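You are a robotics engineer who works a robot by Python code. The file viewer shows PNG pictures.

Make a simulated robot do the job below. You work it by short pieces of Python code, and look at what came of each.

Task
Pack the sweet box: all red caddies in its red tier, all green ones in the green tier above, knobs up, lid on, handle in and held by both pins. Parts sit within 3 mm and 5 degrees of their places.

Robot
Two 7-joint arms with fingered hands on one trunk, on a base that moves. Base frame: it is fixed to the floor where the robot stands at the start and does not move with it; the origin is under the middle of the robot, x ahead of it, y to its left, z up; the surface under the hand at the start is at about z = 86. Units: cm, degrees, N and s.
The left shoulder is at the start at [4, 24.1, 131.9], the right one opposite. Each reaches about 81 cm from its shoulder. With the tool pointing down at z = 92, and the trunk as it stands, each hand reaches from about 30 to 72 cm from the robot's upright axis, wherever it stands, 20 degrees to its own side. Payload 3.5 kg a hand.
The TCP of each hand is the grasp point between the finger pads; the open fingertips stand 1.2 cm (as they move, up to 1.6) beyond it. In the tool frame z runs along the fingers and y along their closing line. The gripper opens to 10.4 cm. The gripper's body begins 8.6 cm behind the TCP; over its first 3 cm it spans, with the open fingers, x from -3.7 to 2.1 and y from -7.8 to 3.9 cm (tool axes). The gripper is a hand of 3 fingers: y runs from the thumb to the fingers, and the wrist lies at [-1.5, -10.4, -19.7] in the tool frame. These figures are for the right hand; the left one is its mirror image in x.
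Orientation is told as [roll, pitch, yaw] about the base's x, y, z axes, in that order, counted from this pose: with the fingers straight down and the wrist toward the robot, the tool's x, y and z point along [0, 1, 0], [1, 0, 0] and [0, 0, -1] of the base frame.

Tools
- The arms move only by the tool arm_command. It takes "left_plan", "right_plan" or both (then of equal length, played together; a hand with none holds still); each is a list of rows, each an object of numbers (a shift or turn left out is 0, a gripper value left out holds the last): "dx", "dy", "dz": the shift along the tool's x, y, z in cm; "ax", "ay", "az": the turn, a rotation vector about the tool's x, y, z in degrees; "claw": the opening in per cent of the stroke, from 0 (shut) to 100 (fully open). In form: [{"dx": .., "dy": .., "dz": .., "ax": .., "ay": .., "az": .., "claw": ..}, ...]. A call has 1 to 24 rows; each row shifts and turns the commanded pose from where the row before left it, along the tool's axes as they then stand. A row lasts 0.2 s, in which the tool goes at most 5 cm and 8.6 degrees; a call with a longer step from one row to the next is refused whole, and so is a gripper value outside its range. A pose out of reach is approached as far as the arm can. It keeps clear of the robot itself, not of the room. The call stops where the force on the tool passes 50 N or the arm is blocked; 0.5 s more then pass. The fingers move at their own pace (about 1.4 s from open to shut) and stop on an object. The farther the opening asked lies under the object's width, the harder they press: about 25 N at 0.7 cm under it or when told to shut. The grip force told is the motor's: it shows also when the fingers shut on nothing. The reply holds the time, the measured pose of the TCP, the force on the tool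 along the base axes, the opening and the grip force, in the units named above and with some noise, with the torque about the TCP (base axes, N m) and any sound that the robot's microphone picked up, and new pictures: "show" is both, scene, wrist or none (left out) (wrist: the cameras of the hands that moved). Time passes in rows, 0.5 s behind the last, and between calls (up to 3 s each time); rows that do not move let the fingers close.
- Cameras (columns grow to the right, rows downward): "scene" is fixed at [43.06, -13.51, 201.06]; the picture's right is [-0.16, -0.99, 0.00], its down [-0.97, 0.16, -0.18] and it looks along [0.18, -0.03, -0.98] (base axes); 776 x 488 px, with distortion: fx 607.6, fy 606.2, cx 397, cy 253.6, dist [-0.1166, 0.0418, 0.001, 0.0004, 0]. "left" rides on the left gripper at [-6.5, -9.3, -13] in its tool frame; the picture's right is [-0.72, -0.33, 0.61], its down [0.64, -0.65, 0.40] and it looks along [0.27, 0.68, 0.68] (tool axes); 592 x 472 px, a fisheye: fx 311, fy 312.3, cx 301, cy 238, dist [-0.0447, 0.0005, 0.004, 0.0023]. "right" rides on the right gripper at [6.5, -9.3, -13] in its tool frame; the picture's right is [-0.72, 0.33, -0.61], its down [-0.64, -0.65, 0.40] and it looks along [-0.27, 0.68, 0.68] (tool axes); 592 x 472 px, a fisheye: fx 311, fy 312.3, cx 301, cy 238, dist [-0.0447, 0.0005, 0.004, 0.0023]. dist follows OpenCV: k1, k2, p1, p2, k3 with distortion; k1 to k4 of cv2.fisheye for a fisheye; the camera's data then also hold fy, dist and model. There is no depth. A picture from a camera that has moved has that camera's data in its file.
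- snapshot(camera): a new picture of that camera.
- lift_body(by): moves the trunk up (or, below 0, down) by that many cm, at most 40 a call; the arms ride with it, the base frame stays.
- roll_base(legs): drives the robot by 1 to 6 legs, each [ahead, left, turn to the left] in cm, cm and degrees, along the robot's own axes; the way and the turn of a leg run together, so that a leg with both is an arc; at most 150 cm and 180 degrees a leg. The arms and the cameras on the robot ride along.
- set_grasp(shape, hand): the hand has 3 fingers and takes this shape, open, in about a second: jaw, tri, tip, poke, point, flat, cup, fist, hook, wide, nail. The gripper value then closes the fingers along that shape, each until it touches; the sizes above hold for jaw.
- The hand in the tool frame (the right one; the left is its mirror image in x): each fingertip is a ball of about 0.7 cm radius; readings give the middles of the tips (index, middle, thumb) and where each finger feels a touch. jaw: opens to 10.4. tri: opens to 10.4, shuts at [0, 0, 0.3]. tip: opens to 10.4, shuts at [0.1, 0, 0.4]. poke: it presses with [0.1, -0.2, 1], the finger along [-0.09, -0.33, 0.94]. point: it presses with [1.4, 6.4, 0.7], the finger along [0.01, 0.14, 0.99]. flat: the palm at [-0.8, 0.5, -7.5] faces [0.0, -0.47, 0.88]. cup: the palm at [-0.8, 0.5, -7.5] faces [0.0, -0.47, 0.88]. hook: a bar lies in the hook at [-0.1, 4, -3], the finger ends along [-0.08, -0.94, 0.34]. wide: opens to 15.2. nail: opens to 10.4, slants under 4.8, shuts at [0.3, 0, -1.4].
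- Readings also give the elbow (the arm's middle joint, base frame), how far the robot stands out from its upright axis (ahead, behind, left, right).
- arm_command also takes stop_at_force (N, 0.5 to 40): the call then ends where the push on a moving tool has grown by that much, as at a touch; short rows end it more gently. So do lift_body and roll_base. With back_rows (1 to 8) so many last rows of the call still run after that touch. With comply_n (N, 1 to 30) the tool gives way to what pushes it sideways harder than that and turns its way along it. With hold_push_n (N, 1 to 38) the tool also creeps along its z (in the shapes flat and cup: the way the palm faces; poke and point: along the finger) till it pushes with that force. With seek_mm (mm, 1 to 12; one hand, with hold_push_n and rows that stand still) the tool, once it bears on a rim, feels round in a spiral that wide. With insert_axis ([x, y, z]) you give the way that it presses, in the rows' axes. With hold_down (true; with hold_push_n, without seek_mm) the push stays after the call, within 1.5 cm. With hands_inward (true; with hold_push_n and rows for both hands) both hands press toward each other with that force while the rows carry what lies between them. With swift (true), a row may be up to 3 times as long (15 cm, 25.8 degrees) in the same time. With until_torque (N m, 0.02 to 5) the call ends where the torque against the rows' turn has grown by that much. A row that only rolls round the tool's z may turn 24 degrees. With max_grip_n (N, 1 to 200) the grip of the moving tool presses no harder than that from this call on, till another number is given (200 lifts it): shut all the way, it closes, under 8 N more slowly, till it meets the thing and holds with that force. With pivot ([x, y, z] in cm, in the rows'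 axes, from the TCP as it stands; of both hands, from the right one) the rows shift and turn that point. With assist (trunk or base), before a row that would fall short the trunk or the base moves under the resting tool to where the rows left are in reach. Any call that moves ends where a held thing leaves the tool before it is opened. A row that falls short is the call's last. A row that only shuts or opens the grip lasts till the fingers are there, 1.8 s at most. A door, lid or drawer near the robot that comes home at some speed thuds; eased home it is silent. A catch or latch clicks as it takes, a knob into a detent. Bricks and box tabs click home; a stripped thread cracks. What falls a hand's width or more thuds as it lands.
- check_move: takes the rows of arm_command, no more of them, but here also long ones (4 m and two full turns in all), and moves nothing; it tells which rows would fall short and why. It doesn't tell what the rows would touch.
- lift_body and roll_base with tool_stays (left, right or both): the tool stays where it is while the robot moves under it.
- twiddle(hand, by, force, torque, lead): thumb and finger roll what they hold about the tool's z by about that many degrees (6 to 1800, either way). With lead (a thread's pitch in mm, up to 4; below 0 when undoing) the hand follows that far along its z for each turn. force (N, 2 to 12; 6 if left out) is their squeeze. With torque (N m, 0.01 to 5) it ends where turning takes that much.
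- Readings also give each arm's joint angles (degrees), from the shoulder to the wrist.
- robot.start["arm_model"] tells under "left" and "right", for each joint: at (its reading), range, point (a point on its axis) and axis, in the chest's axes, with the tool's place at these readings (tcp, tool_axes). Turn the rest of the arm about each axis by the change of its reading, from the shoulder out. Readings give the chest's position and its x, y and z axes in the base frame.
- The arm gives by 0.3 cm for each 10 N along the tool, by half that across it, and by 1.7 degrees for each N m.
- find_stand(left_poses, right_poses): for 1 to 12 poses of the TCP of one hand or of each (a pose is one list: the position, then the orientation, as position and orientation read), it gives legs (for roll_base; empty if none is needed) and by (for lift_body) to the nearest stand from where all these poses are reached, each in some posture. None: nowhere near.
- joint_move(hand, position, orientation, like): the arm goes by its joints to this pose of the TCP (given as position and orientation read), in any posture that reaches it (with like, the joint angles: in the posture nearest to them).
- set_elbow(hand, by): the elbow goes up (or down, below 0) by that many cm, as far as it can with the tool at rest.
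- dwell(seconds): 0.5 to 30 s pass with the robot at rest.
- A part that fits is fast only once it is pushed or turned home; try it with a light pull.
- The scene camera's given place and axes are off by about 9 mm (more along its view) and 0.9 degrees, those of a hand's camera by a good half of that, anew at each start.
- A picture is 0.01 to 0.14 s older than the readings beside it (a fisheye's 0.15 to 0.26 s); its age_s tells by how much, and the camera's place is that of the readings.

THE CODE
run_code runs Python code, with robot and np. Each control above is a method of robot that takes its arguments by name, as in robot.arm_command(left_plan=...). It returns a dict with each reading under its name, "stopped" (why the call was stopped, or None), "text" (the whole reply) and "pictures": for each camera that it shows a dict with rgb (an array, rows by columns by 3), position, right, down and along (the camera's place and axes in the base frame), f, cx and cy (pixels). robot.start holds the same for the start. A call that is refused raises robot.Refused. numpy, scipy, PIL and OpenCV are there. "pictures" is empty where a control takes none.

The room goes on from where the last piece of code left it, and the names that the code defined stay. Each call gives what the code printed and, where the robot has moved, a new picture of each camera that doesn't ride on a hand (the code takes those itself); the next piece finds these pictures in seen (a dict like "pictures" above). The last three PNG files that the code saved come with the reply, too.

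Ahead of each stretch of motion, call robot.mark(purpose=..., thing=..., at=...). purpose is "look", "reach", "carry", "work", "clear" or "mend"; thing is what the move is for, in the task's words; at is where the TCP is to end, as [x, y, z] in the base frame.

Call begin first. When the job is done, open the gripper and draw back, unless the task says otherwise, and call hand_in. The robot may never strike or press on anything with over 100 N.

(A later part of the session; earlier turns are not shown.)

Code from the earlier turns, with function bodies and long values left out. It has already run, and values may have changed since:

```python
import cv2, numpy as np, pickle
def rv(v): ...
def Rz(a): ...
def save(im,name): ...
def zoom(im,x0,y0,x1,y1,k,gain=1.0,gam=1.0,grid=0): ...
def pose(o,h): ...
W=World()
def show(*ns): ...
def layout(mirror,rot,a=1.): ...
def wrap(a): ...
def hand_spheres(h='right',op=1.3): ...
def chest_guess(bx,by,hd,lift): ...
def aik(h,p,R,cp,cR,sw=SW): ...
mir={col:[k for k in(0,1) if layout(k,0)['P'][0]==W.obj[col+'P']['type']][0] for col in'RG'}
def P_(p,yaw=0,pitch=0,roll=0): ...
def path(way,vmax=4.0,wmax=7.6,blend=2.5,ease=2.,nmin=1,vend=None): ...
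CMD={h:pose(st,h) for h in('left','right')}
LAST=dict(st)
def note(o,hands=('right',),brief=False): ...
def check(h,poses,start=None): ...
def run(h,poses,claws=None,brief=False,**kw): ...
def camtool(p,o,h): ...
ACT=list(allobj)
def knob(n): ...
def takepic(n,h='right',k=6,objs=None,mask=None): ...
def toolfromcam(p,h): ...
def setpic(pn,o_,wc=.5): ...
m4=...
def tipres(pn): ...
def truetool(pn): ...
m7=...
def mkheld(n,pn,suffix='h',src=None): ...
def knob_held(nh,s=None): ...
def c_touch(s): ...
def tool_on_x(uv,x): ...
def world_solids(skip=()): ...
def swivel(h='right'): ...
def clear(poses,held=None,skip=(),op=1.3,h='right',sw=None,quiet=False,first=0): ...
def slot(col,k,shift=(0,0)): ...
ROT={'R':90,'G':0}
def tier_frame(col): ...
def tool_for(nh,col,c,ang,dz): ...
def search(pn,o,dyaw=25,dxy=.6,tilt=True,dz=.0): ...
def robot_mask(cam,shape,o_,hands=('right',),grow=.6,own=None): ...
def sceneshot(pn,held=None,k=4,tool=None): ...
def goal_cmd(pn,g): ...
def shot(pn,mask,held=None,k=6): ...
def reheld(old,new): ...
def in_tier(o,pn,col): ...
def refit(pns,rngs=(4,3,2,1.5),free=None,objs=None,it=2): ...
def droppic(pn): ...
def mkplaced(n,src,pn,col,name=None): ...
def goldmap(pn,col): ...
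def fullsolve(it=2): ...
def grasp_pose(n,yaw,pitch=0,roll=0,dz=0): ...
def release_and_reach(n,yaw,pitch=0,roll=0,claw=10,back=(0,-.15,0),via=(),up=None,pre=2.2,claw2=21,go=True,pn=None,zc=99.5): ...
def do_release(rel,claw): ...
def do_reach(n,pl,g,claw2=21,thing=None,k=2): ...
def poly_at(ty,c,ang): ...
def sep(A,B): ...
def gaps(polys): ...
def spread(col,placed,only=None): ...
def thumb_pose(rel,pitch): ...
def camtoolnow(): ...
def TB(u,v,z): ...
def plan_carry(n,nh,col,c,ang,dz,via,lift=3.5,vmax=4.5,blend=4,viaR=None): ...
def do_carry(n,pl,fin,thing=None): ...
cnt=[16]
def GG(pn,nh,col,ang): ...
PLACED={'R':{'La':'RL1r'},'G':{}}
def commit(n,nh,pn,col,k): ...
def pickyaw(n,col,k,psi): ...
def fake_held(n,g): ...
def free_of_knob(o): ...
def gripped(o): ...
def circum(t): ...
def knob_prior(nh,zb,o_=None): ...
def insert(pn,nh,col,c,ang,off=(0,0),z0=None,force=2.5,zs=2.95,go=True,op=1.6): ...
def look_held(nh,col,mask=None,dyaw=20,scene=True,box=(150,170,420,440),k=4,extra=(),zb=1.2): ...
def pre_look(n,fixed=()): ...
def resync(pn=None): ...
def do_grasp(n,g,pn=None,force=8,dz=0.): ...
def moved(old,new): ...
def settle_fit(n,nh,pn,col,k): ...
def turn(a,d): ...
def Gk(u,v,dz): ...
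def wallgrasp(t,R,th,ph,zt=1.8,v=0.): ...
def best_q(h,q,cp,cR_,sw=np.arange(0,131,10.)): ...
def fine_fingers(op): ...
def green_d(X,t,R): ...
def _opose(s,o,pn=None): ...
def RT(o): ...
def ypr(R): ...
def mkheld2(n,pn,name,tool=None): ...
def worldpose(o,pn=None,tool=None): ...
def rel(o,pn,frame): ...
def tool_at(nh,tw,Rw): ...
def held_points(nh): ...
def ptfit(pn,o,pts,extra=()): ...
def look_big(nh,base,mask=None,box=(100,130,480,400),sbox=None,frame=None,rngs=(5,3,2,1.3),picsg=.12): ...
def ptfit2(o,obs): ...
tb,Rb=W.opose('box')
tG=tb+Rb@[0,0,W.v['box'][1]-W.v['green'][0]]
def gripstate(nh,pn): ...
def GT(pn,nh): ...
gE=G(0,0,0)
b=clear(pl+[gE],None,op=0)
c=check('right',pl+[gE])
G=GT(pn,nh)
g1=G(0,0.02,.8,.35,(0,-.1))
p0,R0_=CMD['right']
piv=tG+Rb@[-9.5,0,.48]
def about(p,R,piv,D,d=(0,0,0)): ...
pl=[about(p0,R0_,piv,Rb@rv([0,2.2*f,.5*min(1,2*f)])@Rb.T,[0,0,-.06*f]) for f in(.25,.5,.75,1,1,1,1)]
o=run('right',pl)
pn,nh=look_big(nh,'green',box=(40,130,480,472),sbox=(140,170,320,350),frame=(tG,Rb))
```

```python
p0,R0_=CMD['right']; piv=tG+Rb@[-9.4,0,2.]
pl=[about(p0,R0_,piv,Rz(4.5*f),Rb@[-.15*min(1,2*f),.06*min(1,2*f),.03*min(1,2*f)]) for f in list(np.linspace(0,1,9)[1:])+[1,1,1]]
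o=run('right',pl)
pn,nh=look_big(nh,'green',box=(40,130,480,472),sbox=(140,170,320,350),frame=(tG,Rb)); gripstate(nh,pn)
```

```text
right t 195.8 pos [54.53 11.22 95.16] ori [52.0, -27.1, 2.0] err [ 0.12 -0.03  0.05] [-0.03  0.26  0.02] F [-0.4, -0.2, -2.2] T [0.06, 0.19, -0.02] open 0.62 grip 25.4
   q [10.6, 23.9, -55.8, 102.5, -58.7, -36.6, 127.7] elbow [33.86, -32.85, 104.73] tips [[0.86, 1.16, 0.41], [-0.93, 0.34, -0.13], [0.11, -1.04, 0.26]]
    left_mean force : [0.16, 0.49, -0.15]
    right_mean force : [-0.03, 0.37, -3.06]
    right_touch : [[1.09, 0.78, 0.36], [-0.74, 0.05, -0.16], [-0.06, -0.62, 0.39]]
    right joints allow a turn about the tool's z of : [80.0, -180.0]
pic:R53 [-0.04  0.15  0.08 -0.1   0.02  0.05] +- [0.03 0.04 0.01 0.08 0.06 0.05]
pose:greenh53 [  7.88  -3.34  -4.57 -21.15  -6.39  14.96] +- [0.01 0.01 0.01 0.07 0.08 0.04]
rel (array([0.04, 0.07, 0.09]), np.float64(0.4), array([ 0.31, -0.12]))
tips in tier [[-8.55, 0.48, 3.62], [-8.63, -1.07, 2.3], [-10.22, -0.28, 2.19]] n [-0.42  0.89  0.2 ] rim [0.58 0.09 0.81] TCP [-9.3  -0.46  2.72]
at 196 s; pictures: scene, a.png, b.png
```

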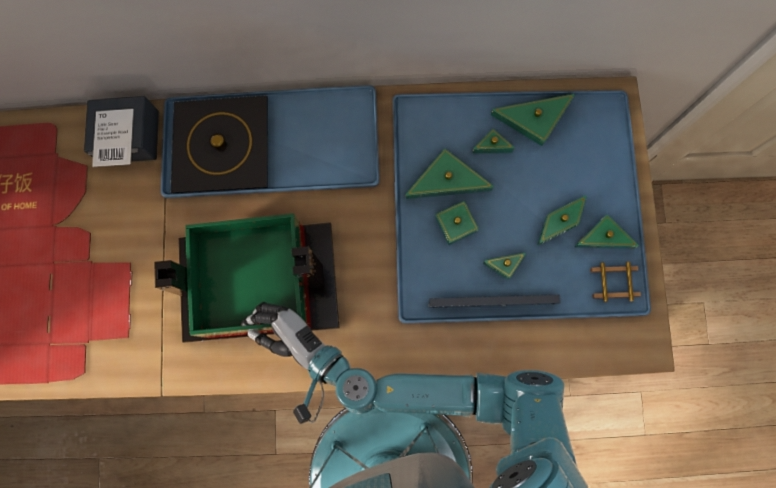

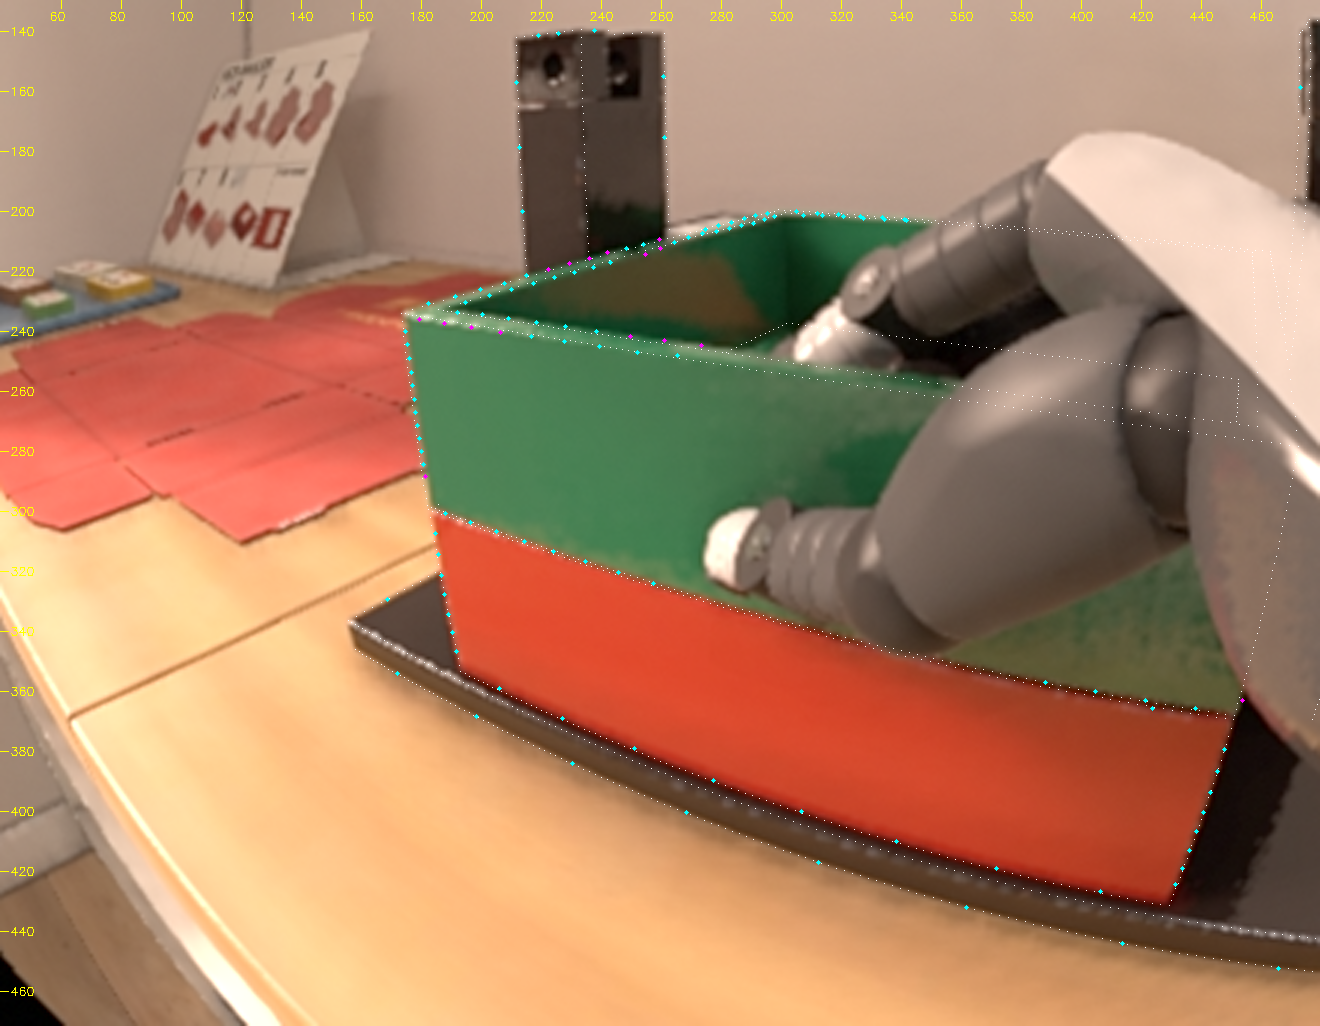

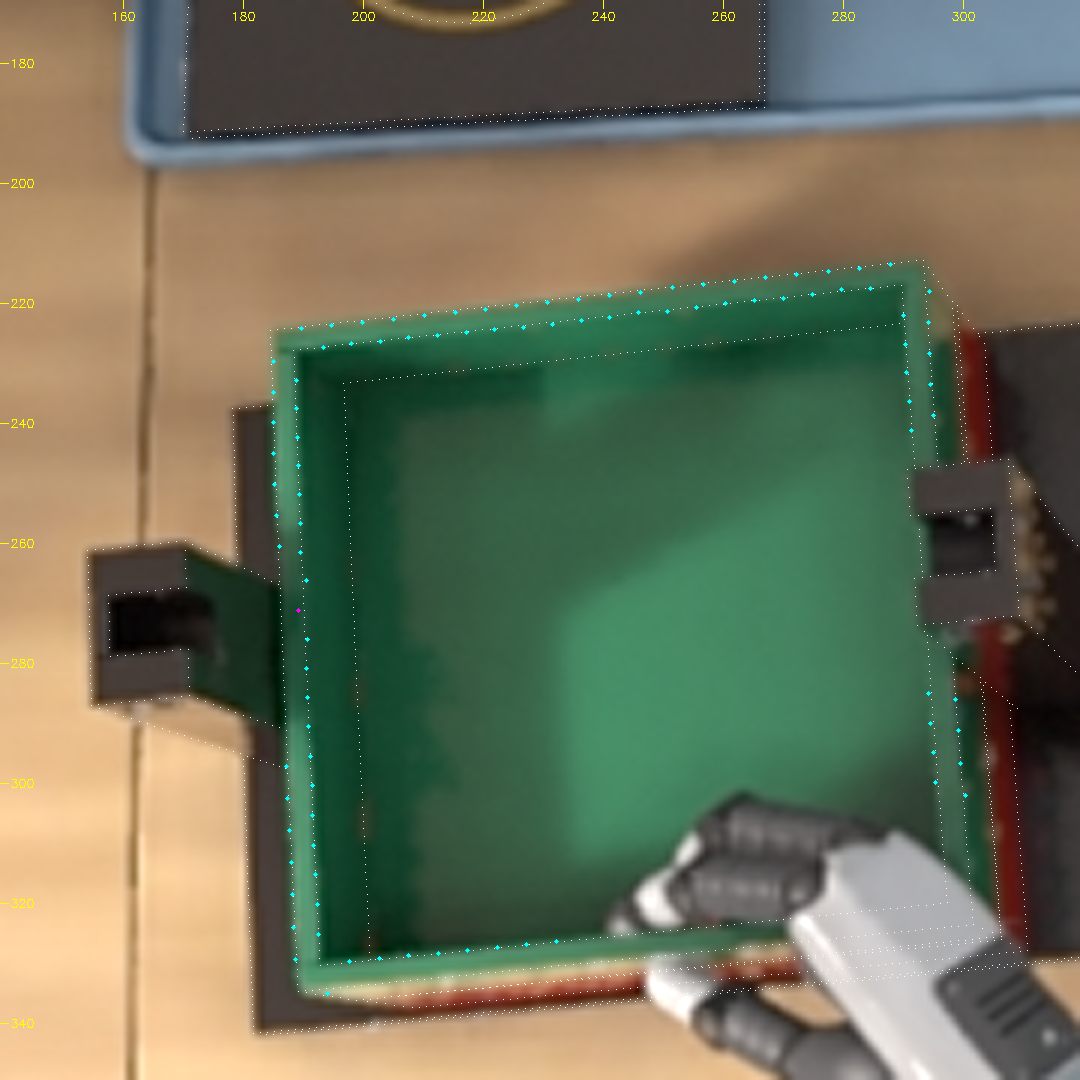

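```python
t,R=worldpose(nh,pn); W.par('gz',[.47],[.15]); W.v['green'][2]=W.m['green'][2]=.95
W.obj['green2']=dict(W.obj['green'],hand=False,zref=[('ztable',0),('box',1),('green',0,-1)]); W.obj['green2']['fine']=False
W.par('pose:green2',[t[0],t[1],0,ypr(R)[0],0,0],[.3,.3,1e-3,1,1e-3,1e-3])
for f in PLACED['R'].values():
    if f in ACT: ACT.remove(f)
ACT.append('green2'); print(ACT,W.opose('green2')[0])
def tier_frame(col):
    if col=='R': t,R=W.opose('box'); return t+R@[0,0,W.v['box'][2]],R
    t,R=W.opose('green2'); return t+R@[0,0,W.v['green'][0]+W.v['gz'][0]],R
lay=layout(mir['G'],ROT['G'],W.v['piece'][0])
PLAN=[('La','GL1'),('Lb','GL2'),('Se','GS2'),('Q','GSq'),('Sc','GS1'),('P','GP'),('M','GM')]
for k,n in PLAN: print(k,n,W.obj[n]['type'],lay[k],knob(n),W.v['pose:'+n][3].round(1),[(y,a) for y,a in pickyaw(n,'G',k,0)])
im=zoom(W.pic['S53']['im'],140,60,680,360,2.2,1.3,.8); c=W.cam('S53'); t0,Rt=tier_frame('G')
for k,n in PLAN:
    u=(c.proj(knob(n))-[140,60])*2.2; cv2.putText(im,n,(int(u[0]),int(u[1])),0,.6,(255,255,0),2)
    P=poly_at(lay[k][0],lay[k][1],lay[k][2][0]); X=t0+np.c_[P,np.full(len(P),2.5)]@Rt.T; u=((c.proj(X)-[140,60])*2.2).astype(np.int32); cv2.polylines(im,[u],True,(255,255,0)); cv2.putText(im,k,tuple(u.mean(0).astype(int)-[8,0]),0,.5,(255,255,0),1)
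save(im,'a.png')
```

```text
['GL1', 'GS1', 'GL2', 'GSq', 'GP', 'GM', 'GS2', 'box', 'lid', 'bar', 'green2'] [63.81 11.1  92.31]
La GL1 L ('L', array([0.  , 6.01]), [180]) [ 87.01 -48.26  89.24] 91.5 [(np.float64(-88.5), 180)]
Lb GL2 L ('L', array([-6.01,  0.  ]), [-90]) [ 77.3  -28.4   89.24] -94.4 [(np.float64(-4.4), -90)]
Se GS2 S ('S', array([7.51, 4.51]), [90]) [ 58.76 -35.98  89.24] 90.6 [(np.float64(0.6), 90)]
Q GSq Q ('Q', array([4.51, 0.  ]), [-135, -45, 45, 135]) [ 68.3  -28.38  89.24] 15.6 [(np.float64(150.6), -135), (np.float64(60.6), -45), (np.float64(-29.4), 45), (np.float64(-119.4), 135)]
Sc GS1 S ('S', array([ 0., -3.]), [0]) [ 82.78 -38.52  89.24] -98.3 [(np.float64(-98.3), 0)]
P GP P ('P', array([-2.25, -6.76]), [0, 180]) [ 65.3  -48.48  89.24] -73.5 [(np.float64(-73.5), 0), (np.float64(106.5), 180)]
M GM M ('M', array([ 6.01, -6.01]), [-135]) [ 60.69 -56.31  89.24] -101.5 [(np.float64(33.5), -135)]
at 196 s; pictures: a.png
```

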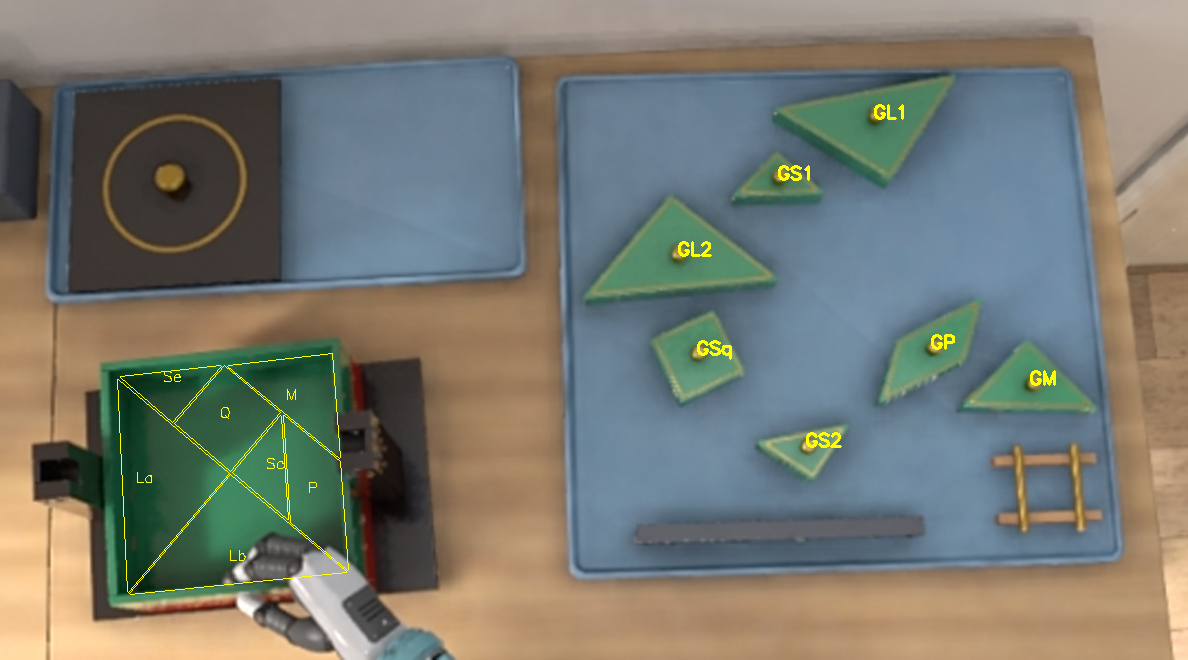

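```python
bx,by,hd=LAST['robot x, y, heading']
Qref=np.array([95,40,-95,105,50,-75,80.])
def marg(q,c_,R_,sw=np.array([70,85,100.])):
    r=aik('right',*q,c_,R_,sw)
    if r is None: return -99*np.ones(len(sw))
    Q,mg,E,w=r; ok=(Q[...,2]<0)&(Q[...,5]<0); return np.where(ok,mg,-99).max(1)
def clr(q,op,names=('box','green2')):
    H=hand_spheres('right',op); X=q[0]+H[:,:3]@q[1].T; out=[]
    for o_ in names:
        O=W.obj[o_]; t,R=W.opose(o_); Y=(X-t)@R; best=99
        for i,(N,D) in enumerate(O['geom'](W.v,O,True)['solids']):
            if o_=='green2' and i==4: continue
            d=Y@N.T-D; dd=np.where(d.max(1)>0,np.linalg.norm(np.maximum(d,0),axis=1),d.max(1))-H[:,3]; best=min(best,dd.min())
        out.append(best)
    return np.array(out)
CH={l:chest_guess(bx,by,hd,l) for l in(-14,-9)}
for k,n in PLAN:
    print(k,n)
    for a in lay[k][2]:
        for psi in range(-75,121,15):
            y=[yy for yy,aa in pickyaw(n,'G',k,psi) if aa==a][0]; y=float(wrap(y)); g=grasp_pose(n,y); fake_held(n,g); q=tool_for(n+'h','G',lay[k][1],a,0); qh=(q[0]+[0,0,5.3],q[1])
            c_=clr(q,1.6); m=[(marg(g,*CH[l]).round(),np.minimum(marg(q,*CH[l]),marg(qh,*CH[l])).round()) for l in CH]
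            if c_.min()>-.45 and max(min(x[0].max(),x[1].max()) for x in m)>2 and (k!='Q' or abs(psi-y)<70): print('  a',a,'psi',psi,'pick',round(y),'post,wall',c_.round(2),*[' %s %s'%x for x in m])
```

```text
La GL1
  a 180 psi 15 pick -74 post,wall [1.25 0.72]  [31. 34. 39.] [10. 18. 27.]  [19. 19. 19.] [16. 23. 30.]
  a 180 psi 30 pick -58 post,wall [0.62 0.21]  [36. 41. 46.] [18. 27. 36.]  [40. 40. 40.] [25. 33. 35.]
  a 180 psi 45 pick -44 post,wall [ 0.11 -0.15]  [43. 49. 50.] [28. 37. 41.]  [48. 48. 48.] [34. 40. 39.]
  a 180 psi 60 pick -28 post,wall [-0.19 -0.36]  [51. 57. 52.] [36. 44. 44.]  [50. 50. 50.] [41. 43. 42.]
  a 180 psi 75 pick -14 post,wall [-0.29 -0.4 ]  [57. 57. 53.] [42. 45. 45.]  [46. 46. 46.] [42. 44. 43.]
Lb GL2
  a -90 psi -30 pick -34 post,wall [ 3.51 -0.04]  [19. 26. 35.] [-22. -12.  -2.]  [25. 32. 39.] [-15.  -7.   3.]
  a -90 psi -15 pick -19 post,wall [ 3.45 -0.25]  [29. 36. 36.] [-17.  -7.   4.]  [35. 42. 42.] [-11.  -2.   8.]
  a -90 psi 0 pick -4 post,wall [ 3.44 -0.33]  [36. 36. 36.] [-10.  -1.  11.]  [43. 43. 43.] [-4.  5. 15.]
  a -90 psi 15 pick 11 post,wall [ 3.46 -0.24]  [39. 39. 36.] [-2.  8. 19.]  [45. 45. 45.] [ 4. 13. 23.]
  a -90 psi 30 pick 26 post,wall [ 3.52 -0.02]  [43. 43. 38.] [ 8. 18. 28.]  [50. 50. 50.] [14. 23. 31.]
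  a -90 psi 45 pick 41 post,wall [3.64 0.32]  [50. 50. 42.] [18. 26. 26.]  [57. 57. 57.] [24. 30. 30.]
  a -90 psi 60 pick 56 post,wall [3.81 0.85]  [49. 58. 45.] [27. 27. 27.]  [53. 63. 50.] [31. 31. 31.]
  a -90 psi 75 pick 71 post,wall [4.02 1.51]  [42. 51. 39.] [31. 31. 31.]  [46. 53. 39.] [34. 34. 34.]
  a -90 psi 90 pick 86 post,wall [3.81 1.32]  [33. 41. 33.] [36. 36. 36.]  [36. 43. 33.] [39. 39. 39.]
  a -90 psi 105 pick 101 post,wall [3.66 0.71]  [23. 29. 31.] [42. 42. 42.]  [25. 30. 32.] [46. 46. 44.]
  a -90 psi 120 pick 116 post,wall [3.55 0.21]  [13. 18. 23.] [38. 49. 41.]  [-99. -99. -99.] [42. 50. 43.]
Se GS2
  a 90 psi 90 pick 91 post,wall [ 3.27 -0.28]  [14. 24. 38.] [41. 43. 43.]  [ 2.  5. 19.] [38. 40. 39.]
  a 90 psi 105 pick 106 post,wall [ 3.35 -0.01]  [ 6. 16. 38.] [36. 38. 36.]  [-7. -6.  8.] [32. 33. 33.]
Q GSq
  a -45 psi -30 pick 31 post,wall [4.02 1.11]  [-7.  3. 23.] [-9. -2.  6.]  [-19. -21. -13.] [-3.  4. 12.]
  a -45 psi -15 pick 46 post,wall [4.2  1.06]  [-8.  1. 30.] [-4.  4. 13.]  [-20. -23. -21.] [ 3. 10. 18.]
  a -45 psi 0 pick 61 post,wall [4.3  0.87]  [-13.  -8.  37.] [ 4. 12. 21.]  [-24. -32.  43.] [10. 17. 26.]
  a -45 psi 15 pick 76 post,wall [4.17 0.72]  [-99. -26.  44.] [12. 21. 31.]  [-99.  51.  46.] [18. 26. 35.]
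  a -45 psi 30 pick 91 post,wall [4.12 0.75]  [33. 43. 38.] [21. 31. 41.]  [36. 46. 40.] [28. 36. 44.]
  a -45 psi 45 pick 106 post,wall [4.14 0.98]  [24. 34. 35.] [31. 41. 45.]  [27. 36. 37.] [37. 46. 44.]
  a -45 psi 60 pick 121 post,wall [3.95 1.39]  [15. 25. 33.] [38. 47. 45.]  [18. 27. 35.] [44. 51. 44.]
  a -45 psi 75 pick 136 post,wall [4.14 1.97]  [ 7. 16. 24.] [43. 52. 45.]  [10. 19. 26.] [48. 54. 44.]
  a -45 psi 90 pick 151 post,wall [4.02 2.69]  [ 0.  9. 17.] [43. 54. 45.]  [ 4. 11. 19.] [48. 52. 45.]
  a -45 psi 105 pick 166 post,wall [4.02 2.91]  [-6.  3. 11.] [40. 49. 40.]  [-2.  6. 13.] [43. 48. 41.]
  a 45 psi -45 pick -74 post,wall [4.02 1.33]  [-12.  -3.   9.] [-13.  -7.   1.]  [-5.  3. 13.] [-6. -0.  6.]
  a 45 psi -30 pick -59 post,wall [4.02 1.11]  [-6.  3. 14.] [-9. -2.  6.]  [ 1.  9. 18.] [-3.  4. 12.]
  a 45 psi -15 pick -44 post,wall [4.2  1.06]  [ 3. 11. 18.] [-4.  4. 13.]  [10. 17. 25.] [ 3. 10. 18.]
  a 45 psi 0 pick -29 post,wall [4.3  0.87]  [14. 15. 15.] [ 4. 12. 21.]  [20. 22. 22.] [10. 17. 26.]
  a 45 psi 15 pick -14 post,wall [4.17 0.72]  [-99.  14.  -2.] [12. 21. 31.]  [21. 21. 21.] [18. 26. 35.]
  a 45 psi 30 pick 1 post,wall [4.12 0.75]  [-18. -14.  15.] [21. 31. 41.]  [-29.  22.  22.] [28. 36. 44.]
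  a 45 psi 45 pick 16 post,wall [4.14 0.98]  [-10.  -2.  18.] [31. 41. 45.]  [-22. -26. -25.] [37. 46. 44.]
  a 45 psi 60 pick 31 post,wall [3.95 1.39]  [-7.  3. 23.] [38. 47. 45.]  [-19. -21. -13.] [44. 51. 44.]
  a 45 psi 75 pick 46 post,wall [4.14 1.97]  [-8.  1. 30.] [43. 52. 45.]  [-20. -23. -21.] [48. 54. 44.]
  a 45 psi 90 pick 61 post,wall [4.02 2.69]  [-13.  -8.  37.] [43. 54. 45.]  [-24. -32.  43.] [48. 52. 45.]
  a 45 psi 105 pick 76 post,wall [4.02 2.91]  [-99. -26.  44.] [40. 49. 40.]  [-99.  51.  46.] [43. 48. 41.]
  a 45 psi 120 pick 91 post,wall [4.27 2.24]  [33. 43. 38.] [33. 40. 31.]  [36. 46. 40.] [35. 42. 32.]
Sc GS1
  a 0 psi -15 pick -113 post,wall [3.78 3.43]  [ 6.  9. 13.] [-12.  -2.   8.]  [-99. -99. -99.] [-5.  3. 13.]
  a 0 psi 0 pick -98 post,wall [4.08 4.16]  [ 6. 10. 16.] [-4.  5. 16.]  [15. 19. 23.] [ 2. 11. 21.]
  a 0 psi 15 pick -83 post,wall [3.51 4.39]  [ 9. 15. 21.] [ 5. 15. 26.]  [17. 21. 27.] [11. 20. 30.]
  a 0 psi 30 pick -68 post,wall [2.73 3.71]  [15. 21. 28.] [15. 25. 30.]  [22. 27. 33.] [21. 30. 34.]
  a 0 psi 45 pick -53 post,wall [2.2  3.13]  [22. 29. 36.] [25. 30. 30.]  [29. 35. 41.] [31. 34. 34.]
  a 0 psi 60 pick -38 post,wall [1.92 2.69]  [31. 38. 44.] [33. 33. 33.]  [38. 44. 51.] [36. 36. 36.]
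  a 0 psi 75 pick -23 post,wall [1.87 2.41]  [40. 48. 44.] [37. 37. 37.]  [47. 53. 59.] [41. 41. 41.]
  a 0 psi 90 pick -8 post,wall [1.75 2.33]  [49. 57. 45.] [42. 43. 43.]  [55. 63. 63.] [47. 47. 43.]
  a 0 psi 105 pick 7 post,wall [1.74 2.43]  [54. 61. 48.] [40. 51. 45.]  [61. 69. 67.] [44. 55. 44.]
  a 0 psi 120 pick 22 post,wall [2.02 2.7 ]  [56. 65. 51.] [35. 45. 35.]  [61. 66. 66.] [38. 47. 37.]
P GP
  a 0 psi -15 pick -88 post,wall [ 0.11 -0.23]  [-10.  -4.  17.] [-16.  -6.   6.]  [-22. -28.  20.] [-10.  -1.  10.]
  a 0 psi 0 pick -74 post,wall [0.49 0.46]  [ 0. 11. 24.] [-9.  2. 14.]  [-13. -12.   4.] [-3.  7. 18.]
  a 0 psi 15 pick -58 post,wall [0.57 0.74]  [ 9. 20. 25.] [ 1. 11. 22.]  [-4. -0. 17.] [ 7. 16. 25.]
  a 0 psi 30 pick -44 post,wall [0.52 0.14]  [16. 24. 24.] [11. 20. 20.]  [ 4.  8. 23.] [17. 23. 23.]
  a 0 psi 45 pick -28 post,wall [ 0.4  -0.37]  [21. 25. 25.] [20. 20. 20.]  [10. 14. 26.] [23. 23. 23.]
  a 180 psi -15 pick 92 post,wall [ 0.11 -0.23]  [-5. -3. 22.] [-16.  -6.   6.]  [-99. -99.  31.] [-10.  -1.  10.]
  a 180 psi 0 pick 106 post,wall [0.49 0.46]  [-99.  13.  19.] [-9.  2. 14.]  [ 9. 15. 21.] [-3.  7. 18.]
  a 180 psi 15 pick 122 post,wall [0.57 0.74]  [-1.  5. 11.] [ 1. 11. 22.]  [ 3.  8. 13.] [ 7. 16. 25.]
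  a 180 psi 30 pick 136 post,wall [0.52 0.14]  [-7. -0.  6.] [11. 20. 20.]  [-2.  3.  8.] [17. 23. 23.]
  a 180 psi 45 pick 152 post,wall [ 0.4  -0.37]  [-11.  -4.   2.] [20. 20. 20.]  [-5.  0.  5.] [23. 23. 23.]
M GM
  a -135 psi -30 pick 4 post,wall [ 2.68 -0.36]  [13. 16. 19.] [-12.  -3.   7.]  [13. 18. 23.] [-5.  2. 11.]
  a -135 psi -15 pick 18 post,wall [ 2.28 -0.4 ]  [16. 19. 22.] [-5.  4. 14.]  [16. 21. 25.] [ 1.  9. 18.]
  a -135 psi 60 pick 94 post,wall [ 0.42 -0.06]  [ 4.  8. 17.] [39. 41. 41.]  [-99. -25.  19.] [44. 45. 43.]
  a -135 psi 75 pick 108 post,wall [ 0.97 -0.25]  [-99. -21. -28.] [42. 46. 43.]  [ 3.  7. 11.] [47. 51. 43.]
  a -135 psi 90 pick 124 post,wall [ 1.77 -0.33]  [-90.  -1.   4.] [42. 53. 44.]  [-1.  2.  5.] [46. 57. 44.]
  a -135 psi 105 pick 138 post,wall [ 2.64 -0.24]  [-10.  -5.   1.] [38. 47. 38.]  [-4. -0.  3.] [41. 51. 40.]
at 196 s; pictures: none, as the robot has not moved
```

```python
resync(pn); p0,R0_=CMD['right']
yL=[y for y,a in pickyaw('GL1','G','La',20)][0]; g=grasp_pose('GL1',yL); print(yL)
mid=(np.array([77,-38.5,112.]),g[1])
way=[(p0,R0_),(p0+[0,0,5.5],R0_),(p0+Rb@[-1,-4,11],None),(TB(-6,-16,112.5),P_([0,0,0],-22,-8,12)[1]),mid]
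pl=path(way,blend=3,vmax=4.5,wmax=8); print(len(pl))
for i,q in enumerate(pl):
    b=clear([q],None,op=2.8,quiet=True,sw=50); print(i,(Rb.T@(q[0]-tb)).round(1),{k:v[:2] for k,v in b.items()})
c=check('right',pl)
print(clear([(p0,R0_)],None,op=2.8))
```

```text
resync [ 0.09 -0.01  0.07]
-68.5
19
0 [-9.3 -0.5  9.9] {'tips': (0.61, 'green20'), 'hand': (0.86, 'green20'), 'arm': (9.6, 'GP0')}
1 [-9.3 -0.6 13.2] {'tips': (0.74, 'green20'), 'hand': (2.84, 'green20'), 'arm': (11.77, 'GS21')}
2 [-9.6 -1.9 16.1] {'tips': (3.14, 'green20'), 'hand': (5.09, 'box11'), 'arm': (12.4, 'GS21')}
3 [-10.   -3.6  18.5] {'tips': (5.46, 'box11'), 'hand': (5.31, 'box11'), 'arm': (13.17, 'GS21')}
4 [-9.7 -5.7 20.4] {'tips': (5.1, 'box11'), 'hand': (5.6, 'box11'), 'arm': (13.89, 'GS21')}
5 [-8.9 -8.2 21.8] {'tips': (4.64, 'box11'), 'hand': (6.24, 'box11'), 'arm': (14.67, 'GS21')}
6 [ -8.  -10.6  23.1] {'tips': (4.86, 'box11'), 'hand': (7.26, 'box11'), 'arm': (15.64, 'GSq1')}
7 [ -7.1 -13.1  24.5] {'tips': (5.74, 'box11'), 'hand': (8.96, 'box11'), 'arm': (16.84, 'GS21')}
8 [ -6.  -15.6  25.7] {'tips': (7.04, 'box11'), 'hand': (10.51, 'box11'), 'arm': (18.11, 'GSq1')}
9 [ -3.8 -19.1  26. ] {'tips': (8.67, 'box11'), 'hand': (11.55, 'box13'), 'arm': (18.6, 'GS21')}
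10 [ -1.2 -22.8  26. ] {'tips': (10.52, 'box13'), 'hand': (12.48, 'box11'), 'arm': (18.89, 'GSq1')}
11 [  1.4 -26.4  25.9] {'tips': (13.41, 'box13'), 'hand': (14.6, 'box11'), 'arm': (19.28, 'GSq1')}
12 [  4.  -30.1  25.8] {'tips': (16.56, 'box13'), 'hand': (17.28, 'box12'), 'arm': (19.78, 'GSq1')}
13 [  6.6 -33.7  25.8] {'tips': (19.82, 'box13'), 'hand': (20.23, 'box12'), 'arm': (20.41, 'GS21')}
14 [  9.2 -37.4  25.7] {'tips': (20.22, 'GS21'), 'hand': (23.41, 'box12'), 'arm': (21.18, 'GSq1')}
15 [ 11.8 -41.1  25.7] {'tips': (20.18, 'GS11'), 'hand': (22.95, 'wall'), 'arm': (22.14, 'GS21')}
16 [ 14.4 -44.7  25.6] {'tips': (20.15, 'GS21'), 'hand': (20.35, 'wall'), 'arm': (23.33, 'GSq1')}
17 [ 16.3 -47.5  25.6] {'tips': (18.52, 'wall'), 'hand': (18.41, 'wall'), 'arm': (24.39, 'wall')}
18 [ 17.  -48.4  25.6] {'tips': (17.88, 'wall'), 'hand': (17.76, 'wall'), 'arm': (23.37, 'wall')}
check: every row is in reach
clear {'tips': (0.61, 'green20', 0), 'hand': (-0.1, 'green20', 0), 'arm': (9.28, 'table', 0)} swivel 34.0 min joint margin 41
{'tips': (0.61, 'green20', 0), 'hand': (-0.1, 'green20', 0), 'arm': (9.28, 'table', 0)}
at 196 s; pictures: scene
```

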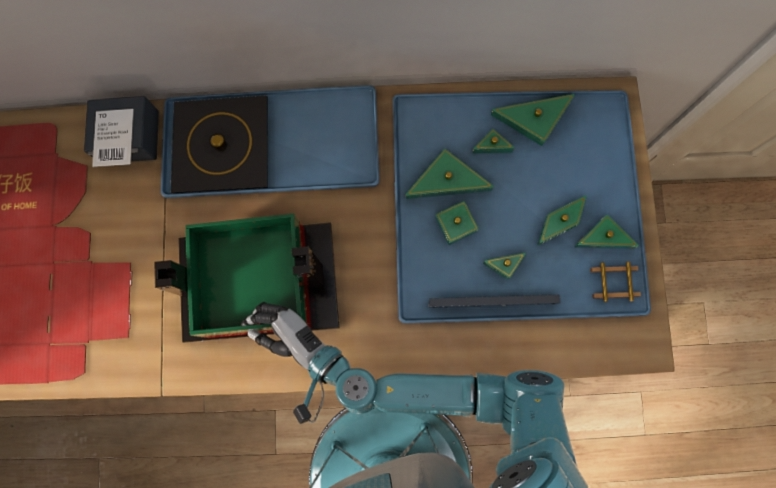

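```python
p0,R0_=CMD['right']; p1=p0+[0,0,-.08]
robot.mark(purpose='clear',thing='green tier',at=[float(x) for x in p0+[0,0,6]])
o=run('right',[(p1,R0_)]*4,[None,30,30,30])
cnt[0]+=1; pn='R%d'%cnt[0]; sn='S%d'%cnt[0]; shot(pn,m4|m7); W.sg['pic:'+pn][:]=.12; sceneshot(sn)
W.obj['green2']['fine']=True; W.sg['pose:green2'][:]=[.3,.3,.2,1,1,1]
refit([pn],(3,2,1.3),free=['pic:'+pn],objs=['box']); refit([pn,sn],(2.5,1.5,1.2),free=['pose:green2'],objs=['green2']); print(rel('green2',None,(tG,Rb)))
save(W.draw(pn,(40,130,480,472),3,1.3,.75),'a.png')
```

```text
right t 197.7 pos [54.53 11.23 95.12] ori [52.0, -27.1, 2.0] err [ 0.03 -0.01  0.01] [ 0.03 -0.01  0.04] F [0.1, 0.1, -0.1] T [0.01, 0.03, -0.03] open 2.98 grip 0.1
   q [10.6, 23.8, -55.7, 102.4, -58.8, -36.6, 127.8] elbow [33.86, -32.85, 104.73] tips [[0.89, 2.33, 0.33], [-0.88, 2.19, 0.38], [0.01, -2.39, 0.35]]
    left_mean force : [-0.1, 0.21, -0.13]
    right_mean force : [-0.22, -0.22, -0.35]
    right joints allow a turn about the tool's z of : [80.0, -180.0]
(array([0.01, 0.11, 0.09]), np.float64(0.1), array([ 0.34, -0.06]))
at 198 s; pictures: scene, a.png
```

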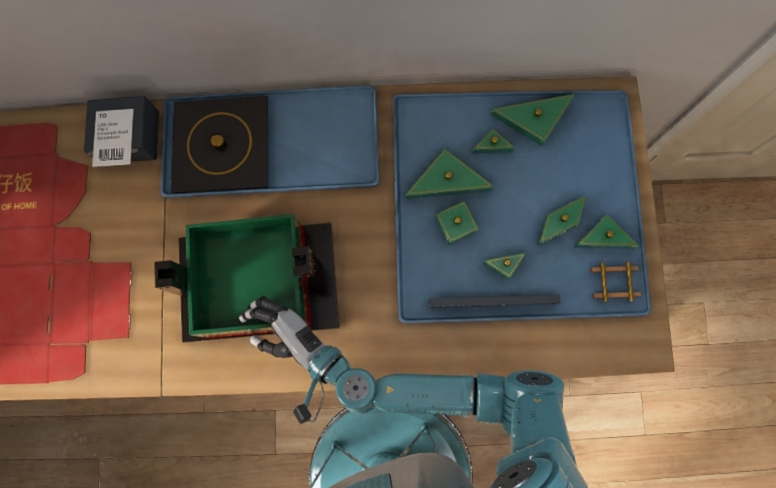

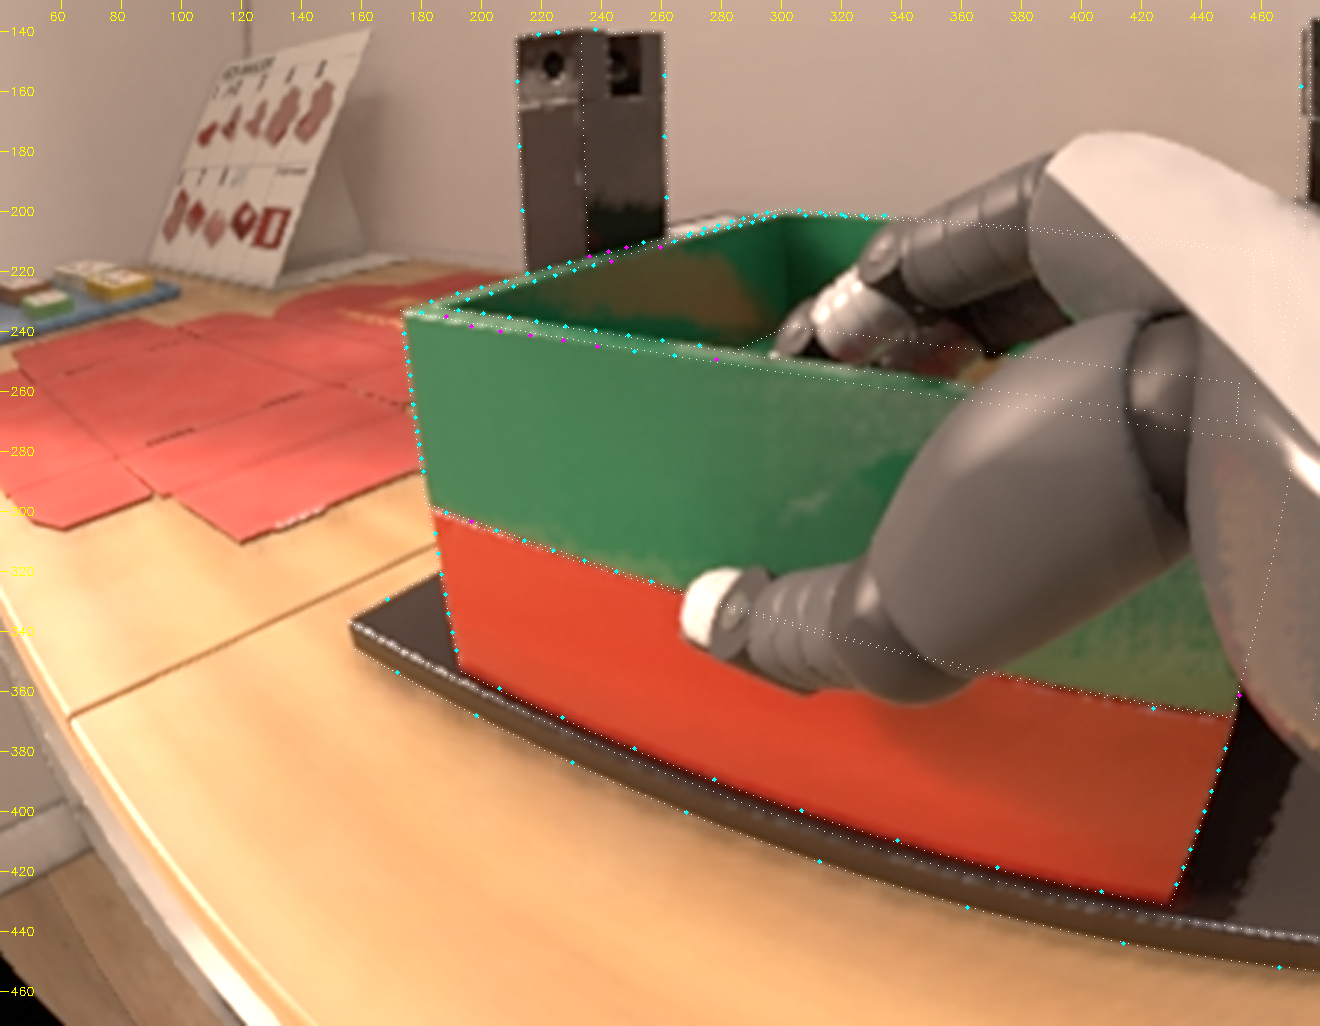

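```python
robot.mark(purpose='reach',thing='green caddy',at=[float(x) for x in g[0]])
o=run('right',pl,[None]*4+[21]*(len(pl)-4))
print('swivel',swivel())
if not o['stopped']:
    o=robot.lift_body(by=-14); CMD['right']=(CMD['right'][0]-[0,0,14],CMD['right'][1]); note(o); CMD['left']=pose(o,'left'); print('swivel',swivel(),o['chest position'])
```

```text
right t 203.0 pos [ 77.05 -38.38 111.97] ori [0.1, -0.2, -68.6] err [ 0.05  0.12 -0.03] [-0.15 -0.17 -0.1 ] F [0.2, 0.0, 0.1] T [-0.02, 0.02, 0.02] open 2.35 grip 0.1
   q [103.1, 66.8, -105.7, 84.8, 59.4, -95.8, 108.0] elbow [48.33, -44.34, 134.44] tips [[0.92, 1.84, 0.4], [-0.87, 1.84, 0.45], [-0.04, -1.89, 0.33]]
    right joints allow a turn about the tool's z of : [60.0, -150.0]
swivel 98.0
right t 205.3 pos [ 76.96 -38.54  98.21] ori [-0.1, 0.1, -68.6] err [-0.04 -0.04  0.21] [ 0.06  0.13 -0.1 ] F [-0.1, -0.6, -0.5] T [-0.03, -0.01, -0.02] open 2.35 grip 0.1
   q [69.9, 71.0, -54.5, 93.9, 44.9, -109.2, 100.8] elbow [49.11, -45.48, 114.02] tips [[0.92, 1.84, 0.4], [-0.87, 1.84, 0.45], [-0.04, -1.89, 0.33]]
swivel 78.0 [17.52, -2.56, 118.41]
at 205 s; pictures: scene
```

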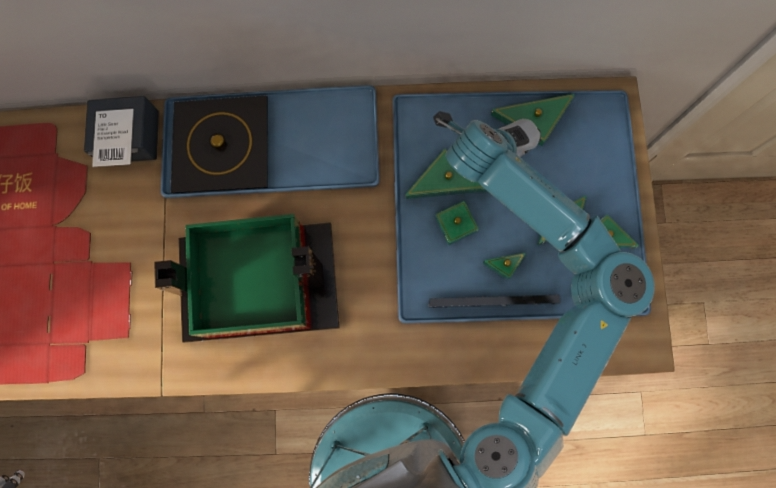

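```python
W.sg['pose:green2'][:]=[.3,.3,1e-3,1,1e-3,1e-3]; W.v['pose:green2'][[2,4,5]]=0; W.m['pose:green2'][[2,4,5]]=0
resync(); p0,R0_=CMD['right']
pl=path([(p0,R0_),(g[0]+[0,0,5.5],g[1]),(g[0]+[0,0,2.2],g[1])],blend=3,vmax=4); clear(pl,None,op=2.2); c=check('right',pl+[g])
o=run('right',pl+[pl[-1]]*2)
cnt[0]+=1; pn='R%d'%cnt[0]; sn='S%d'%cnt[0]; sceneshot(sn,k=8)
for k in [k for k in W.obs if k[1]=='green2']: del W.obs[k]
refit([sn],(1.5,1.2),free=['pose:green2'],objs=['green2']); print(rel('green2',None,(tG,Rb)))
shot(pn,m4); W.sg['pic:'+pn][:]=.2; refit([pn],(4,2.5,1.5),free=['pic:'+pn,'pose:GL1']); show('pic:'+pn,'pose:GL1')
save(W.draw(pn,(120,140,420,460),3,1.3,.75),'a.png')
```

```text
resync [-0.02 -0.03  0.16]
clear {'tips': (0.91, 'GL11', 6), 'hand': (4.14, 'GL11', 6), 'arm': (12.38, 'wall', 6)} swivel 78.0 min joint margin 7
check: every row is in reach
right t 207.2 pos [ 87.01 -48.22  92.66] ori [0.2, -0.1, -68.7] err [ 0.09 -0.11 -0.14] [-0.02 -0.22 -0.2 ] F [1.0, 0.4, -1.1] T [0.0, 0.01, -0.01] open 2.35 grip 0.1
   q [75.2, 56.5, -54.8, 45.5, 34.2, -82.8, 77.2] elbow [53.74, -39.64, 112.35] tips [[0.92, 1.84, 0.4], [-0.87, 1.84, 0.45], [-0.04, -1.89, 0.33]]
    left_mean force : [0.08, -0.02, -0.29]
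    right_mean force : [-0.14, 0.0, -0.39]
    right joints allow a turn about the tool's z of : [10.0, -90.0]
(array([0.02, 0.13, 0.  ]), np.float64(0.05), array([0., 0.]))
pic:R55 [ 0.06 -0.14 -0.07  0.04  0.16  0.01] +- [0.03 0.04 0.03 0.12 0.08 0.08]
pose:GL1 [ 87.01 -48.26   0.    91.57   0.     0.  ] +- [0.   0.   0.   0.03 0.   0.  ]
at 207 s; pictures: scene, a.png
```

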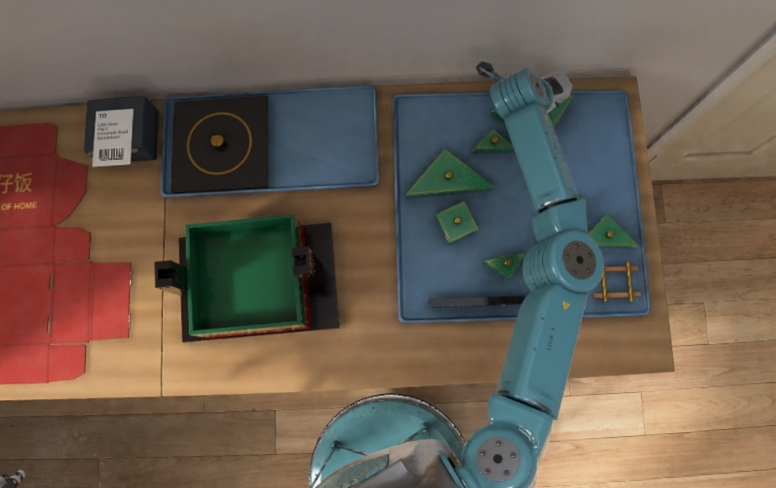

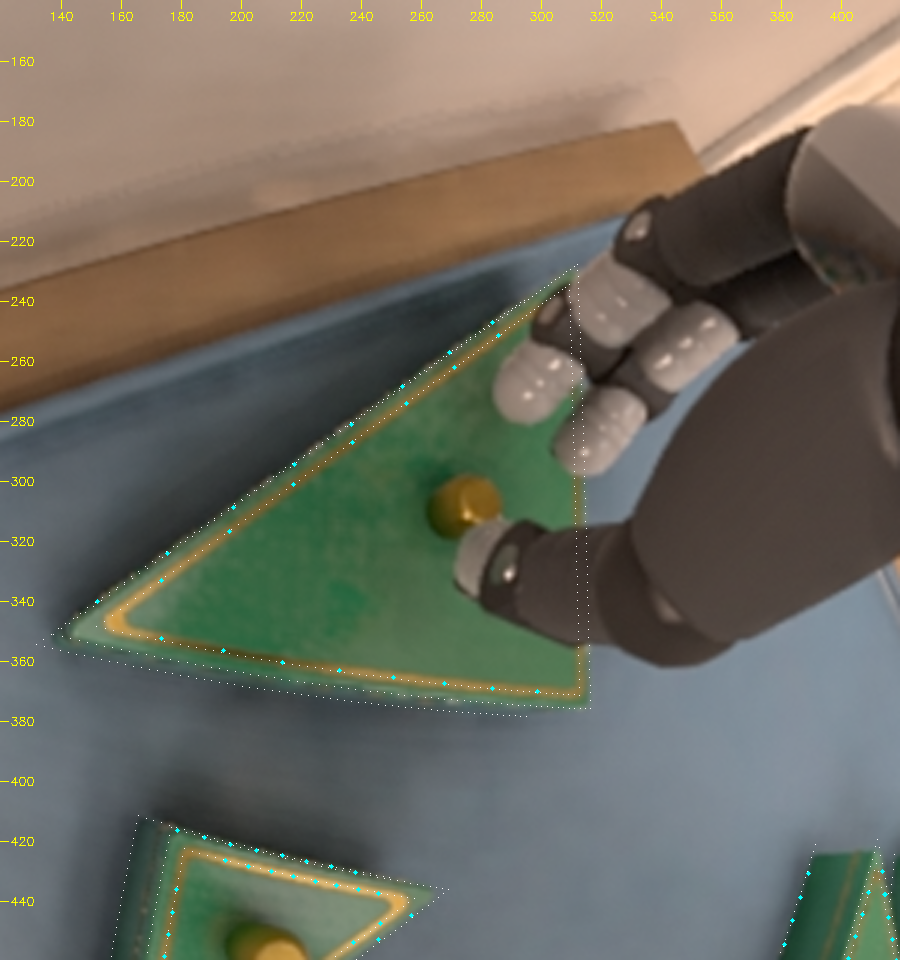

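```python
o=do_grasp('GL1',g,pn); print(gripped(o))
nh='GL1h'; cA,aA=slot('G','La'); aA=aA[0]
pl,hov=plan_carry('GL1',nh,'G',cA+[0,-1.0],aA,5.3,[TB(18,-40,101),TB(15,-18,105),TB(10,-4,105.5),TB(2,3,105.3)],lift=4.5)
print(swivel())
```

```text
resync [ 0.09  0.04 -0.05]
right t 209.7 pos [ 87.01 -48.19  90.62] ori [0.1, -0.1, -68.1] err [ 0.09 -0.07  0.02] [-0.06 -0.13  0.4 ] F [-0.8, -0.5, -0.5] T [0.02, -0.02, -0.03] open 0.45 grip 7.8
   q [72.6, 56.0, -54.6, 44.5, 34.4, -80.0, 78.0] elbow [53.53, -39.5, 111.32] tips [[0.87, 0.94, 0.5], [-0.84, 0.88, 0.39], [0.01, -1.05, 0.29]]
    left_mean force : [-0.59, 0.16, 0.03]
    right_mean force : [0.32, 0.12, -0.03]
    right_touch : [[0.51, 0.64, 0.42], [-0.36, 0.72, 0.21], [-0.01, -0.6, 0.18]]
    right joints allow a turn about the tool's z of : [10.0, -80.0]
True
rows 19 hover [ 64.01  16.08 102.46] [ 0.    0.   15.59]
clear {'tips': (2.39, 'box8', 18), 'hand': (2.32, 'box8', 18), 'held': (0.66, 'green20', 18), 'arm': (8.42, 'box11', 18)} swivel 70.0 min joint margin 5
check: every row is in reach
70.0
at 210 s; pictures: scene
```

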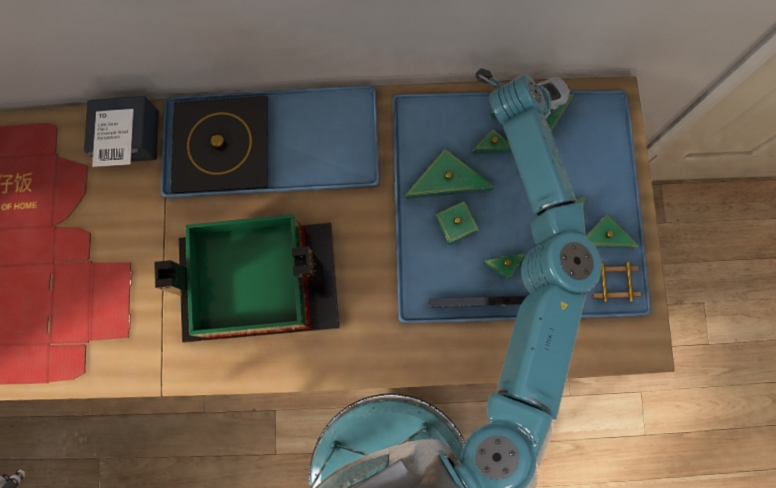

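```python
def rowclear(pl,nh,first=2):
    r=[clear([q],nh,op=0,quiet=True) for q in pl[first:]]; print([(b['held'][0],b['held'][1]) for b in r]); return min(b['held'][0] for b in r[:-3])
m=rowclear(pl,nh)
if m>1.5:
    o=do_carry('GL1',pl,tool_for(nh,'G',cA,aA,0)[0]); print(swivel())
    pn,nh=look_held(nh,'G',dyaw=15,box=(120,140,440,460),k=3)
```

```text
[(1.98, 'GS11'), (3.27, 'GS11'), (4.56, 'GL21'), (5.82, 'GS11'), (6.84, 'GSq1'), (7.64, 'GSq1'), (8.43, 'GL21'), (7.09, 'green22'), (3.9, 'green22'), (3.24, 'green22'), (3.39, 'green22'), (3.54, 'green22'), (3.61, 'green21'), (3.54, 'green21'), (3.25, 'green21'), (1.63, 'green21'), (0.66, 'green20')]
right t 214.0 pos [ 63.53  15.89 102.23] ori [-0.1, 0.1, 15.8] err [-0.48 -0.19 -0.23] [-0.12  0.07  0.21] F [1.0, 0.9, -1.1] T [0.0, 0.0, 0.0] open 0.4 grip 7.5
   q [92.2, 10.8, -75.5, 93.3, 47.0, -99.3, 79.6] elbow [57.28, -15.39, 115.58] tips [[0.87, 0.94, 0.5], [-0.92, 0.93, 0.35], [0.01, -1.05, 0.29]]
    right_touch : [[0.54, 0.64, 0.36], [-0.48, 0.57, 0.27], [0.02, -0.48, 0.19]]
    right joints allow a turn about the tool's z of : [80.0, -130.0]
right t 214.5 pos [ 63.53  15.89 102.26] ori [0.0, 0.1, 15.8] err [-0.48 -0.19 -0.2 ] [-0.03  0.1   0.21] F [0.1, 0.0, -1.7] T [-0.01, 0.0, 0.01] open 0.4 grip 8.3
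    left_mean force : [-0.18, -0.18, 0.36]
    right_mean force : [0.27, -0.09, -0.94]
    right_touch : [[0.54, 0.59, 0.44], [-0.5, 0.6, 0.26], [0.01, -0.55, 0.32]]
76.0
search (np.float64(3.0), array([ 0.01, -0.02, -0.04, -2.61, -0.8 ,  5.  ]))
pic:R56 [-0.09  0.02  0.17 -0.    0.05  0.11] +- [0.01 0.01 0.01 0.03 0.03 0.03]
pose:GL1h56 [  0.02   0.02  -3.78 157.29   0.46   2.09] +- [0.02 0.02 0.06 0.08 0.42 0.28]
in tier [-0.56  4.78  4.99] 177.36 [-0.3   2.15] knob [-0.01  0.15  0.35] n 51
at 214 s; pictures: scene, a.png
```

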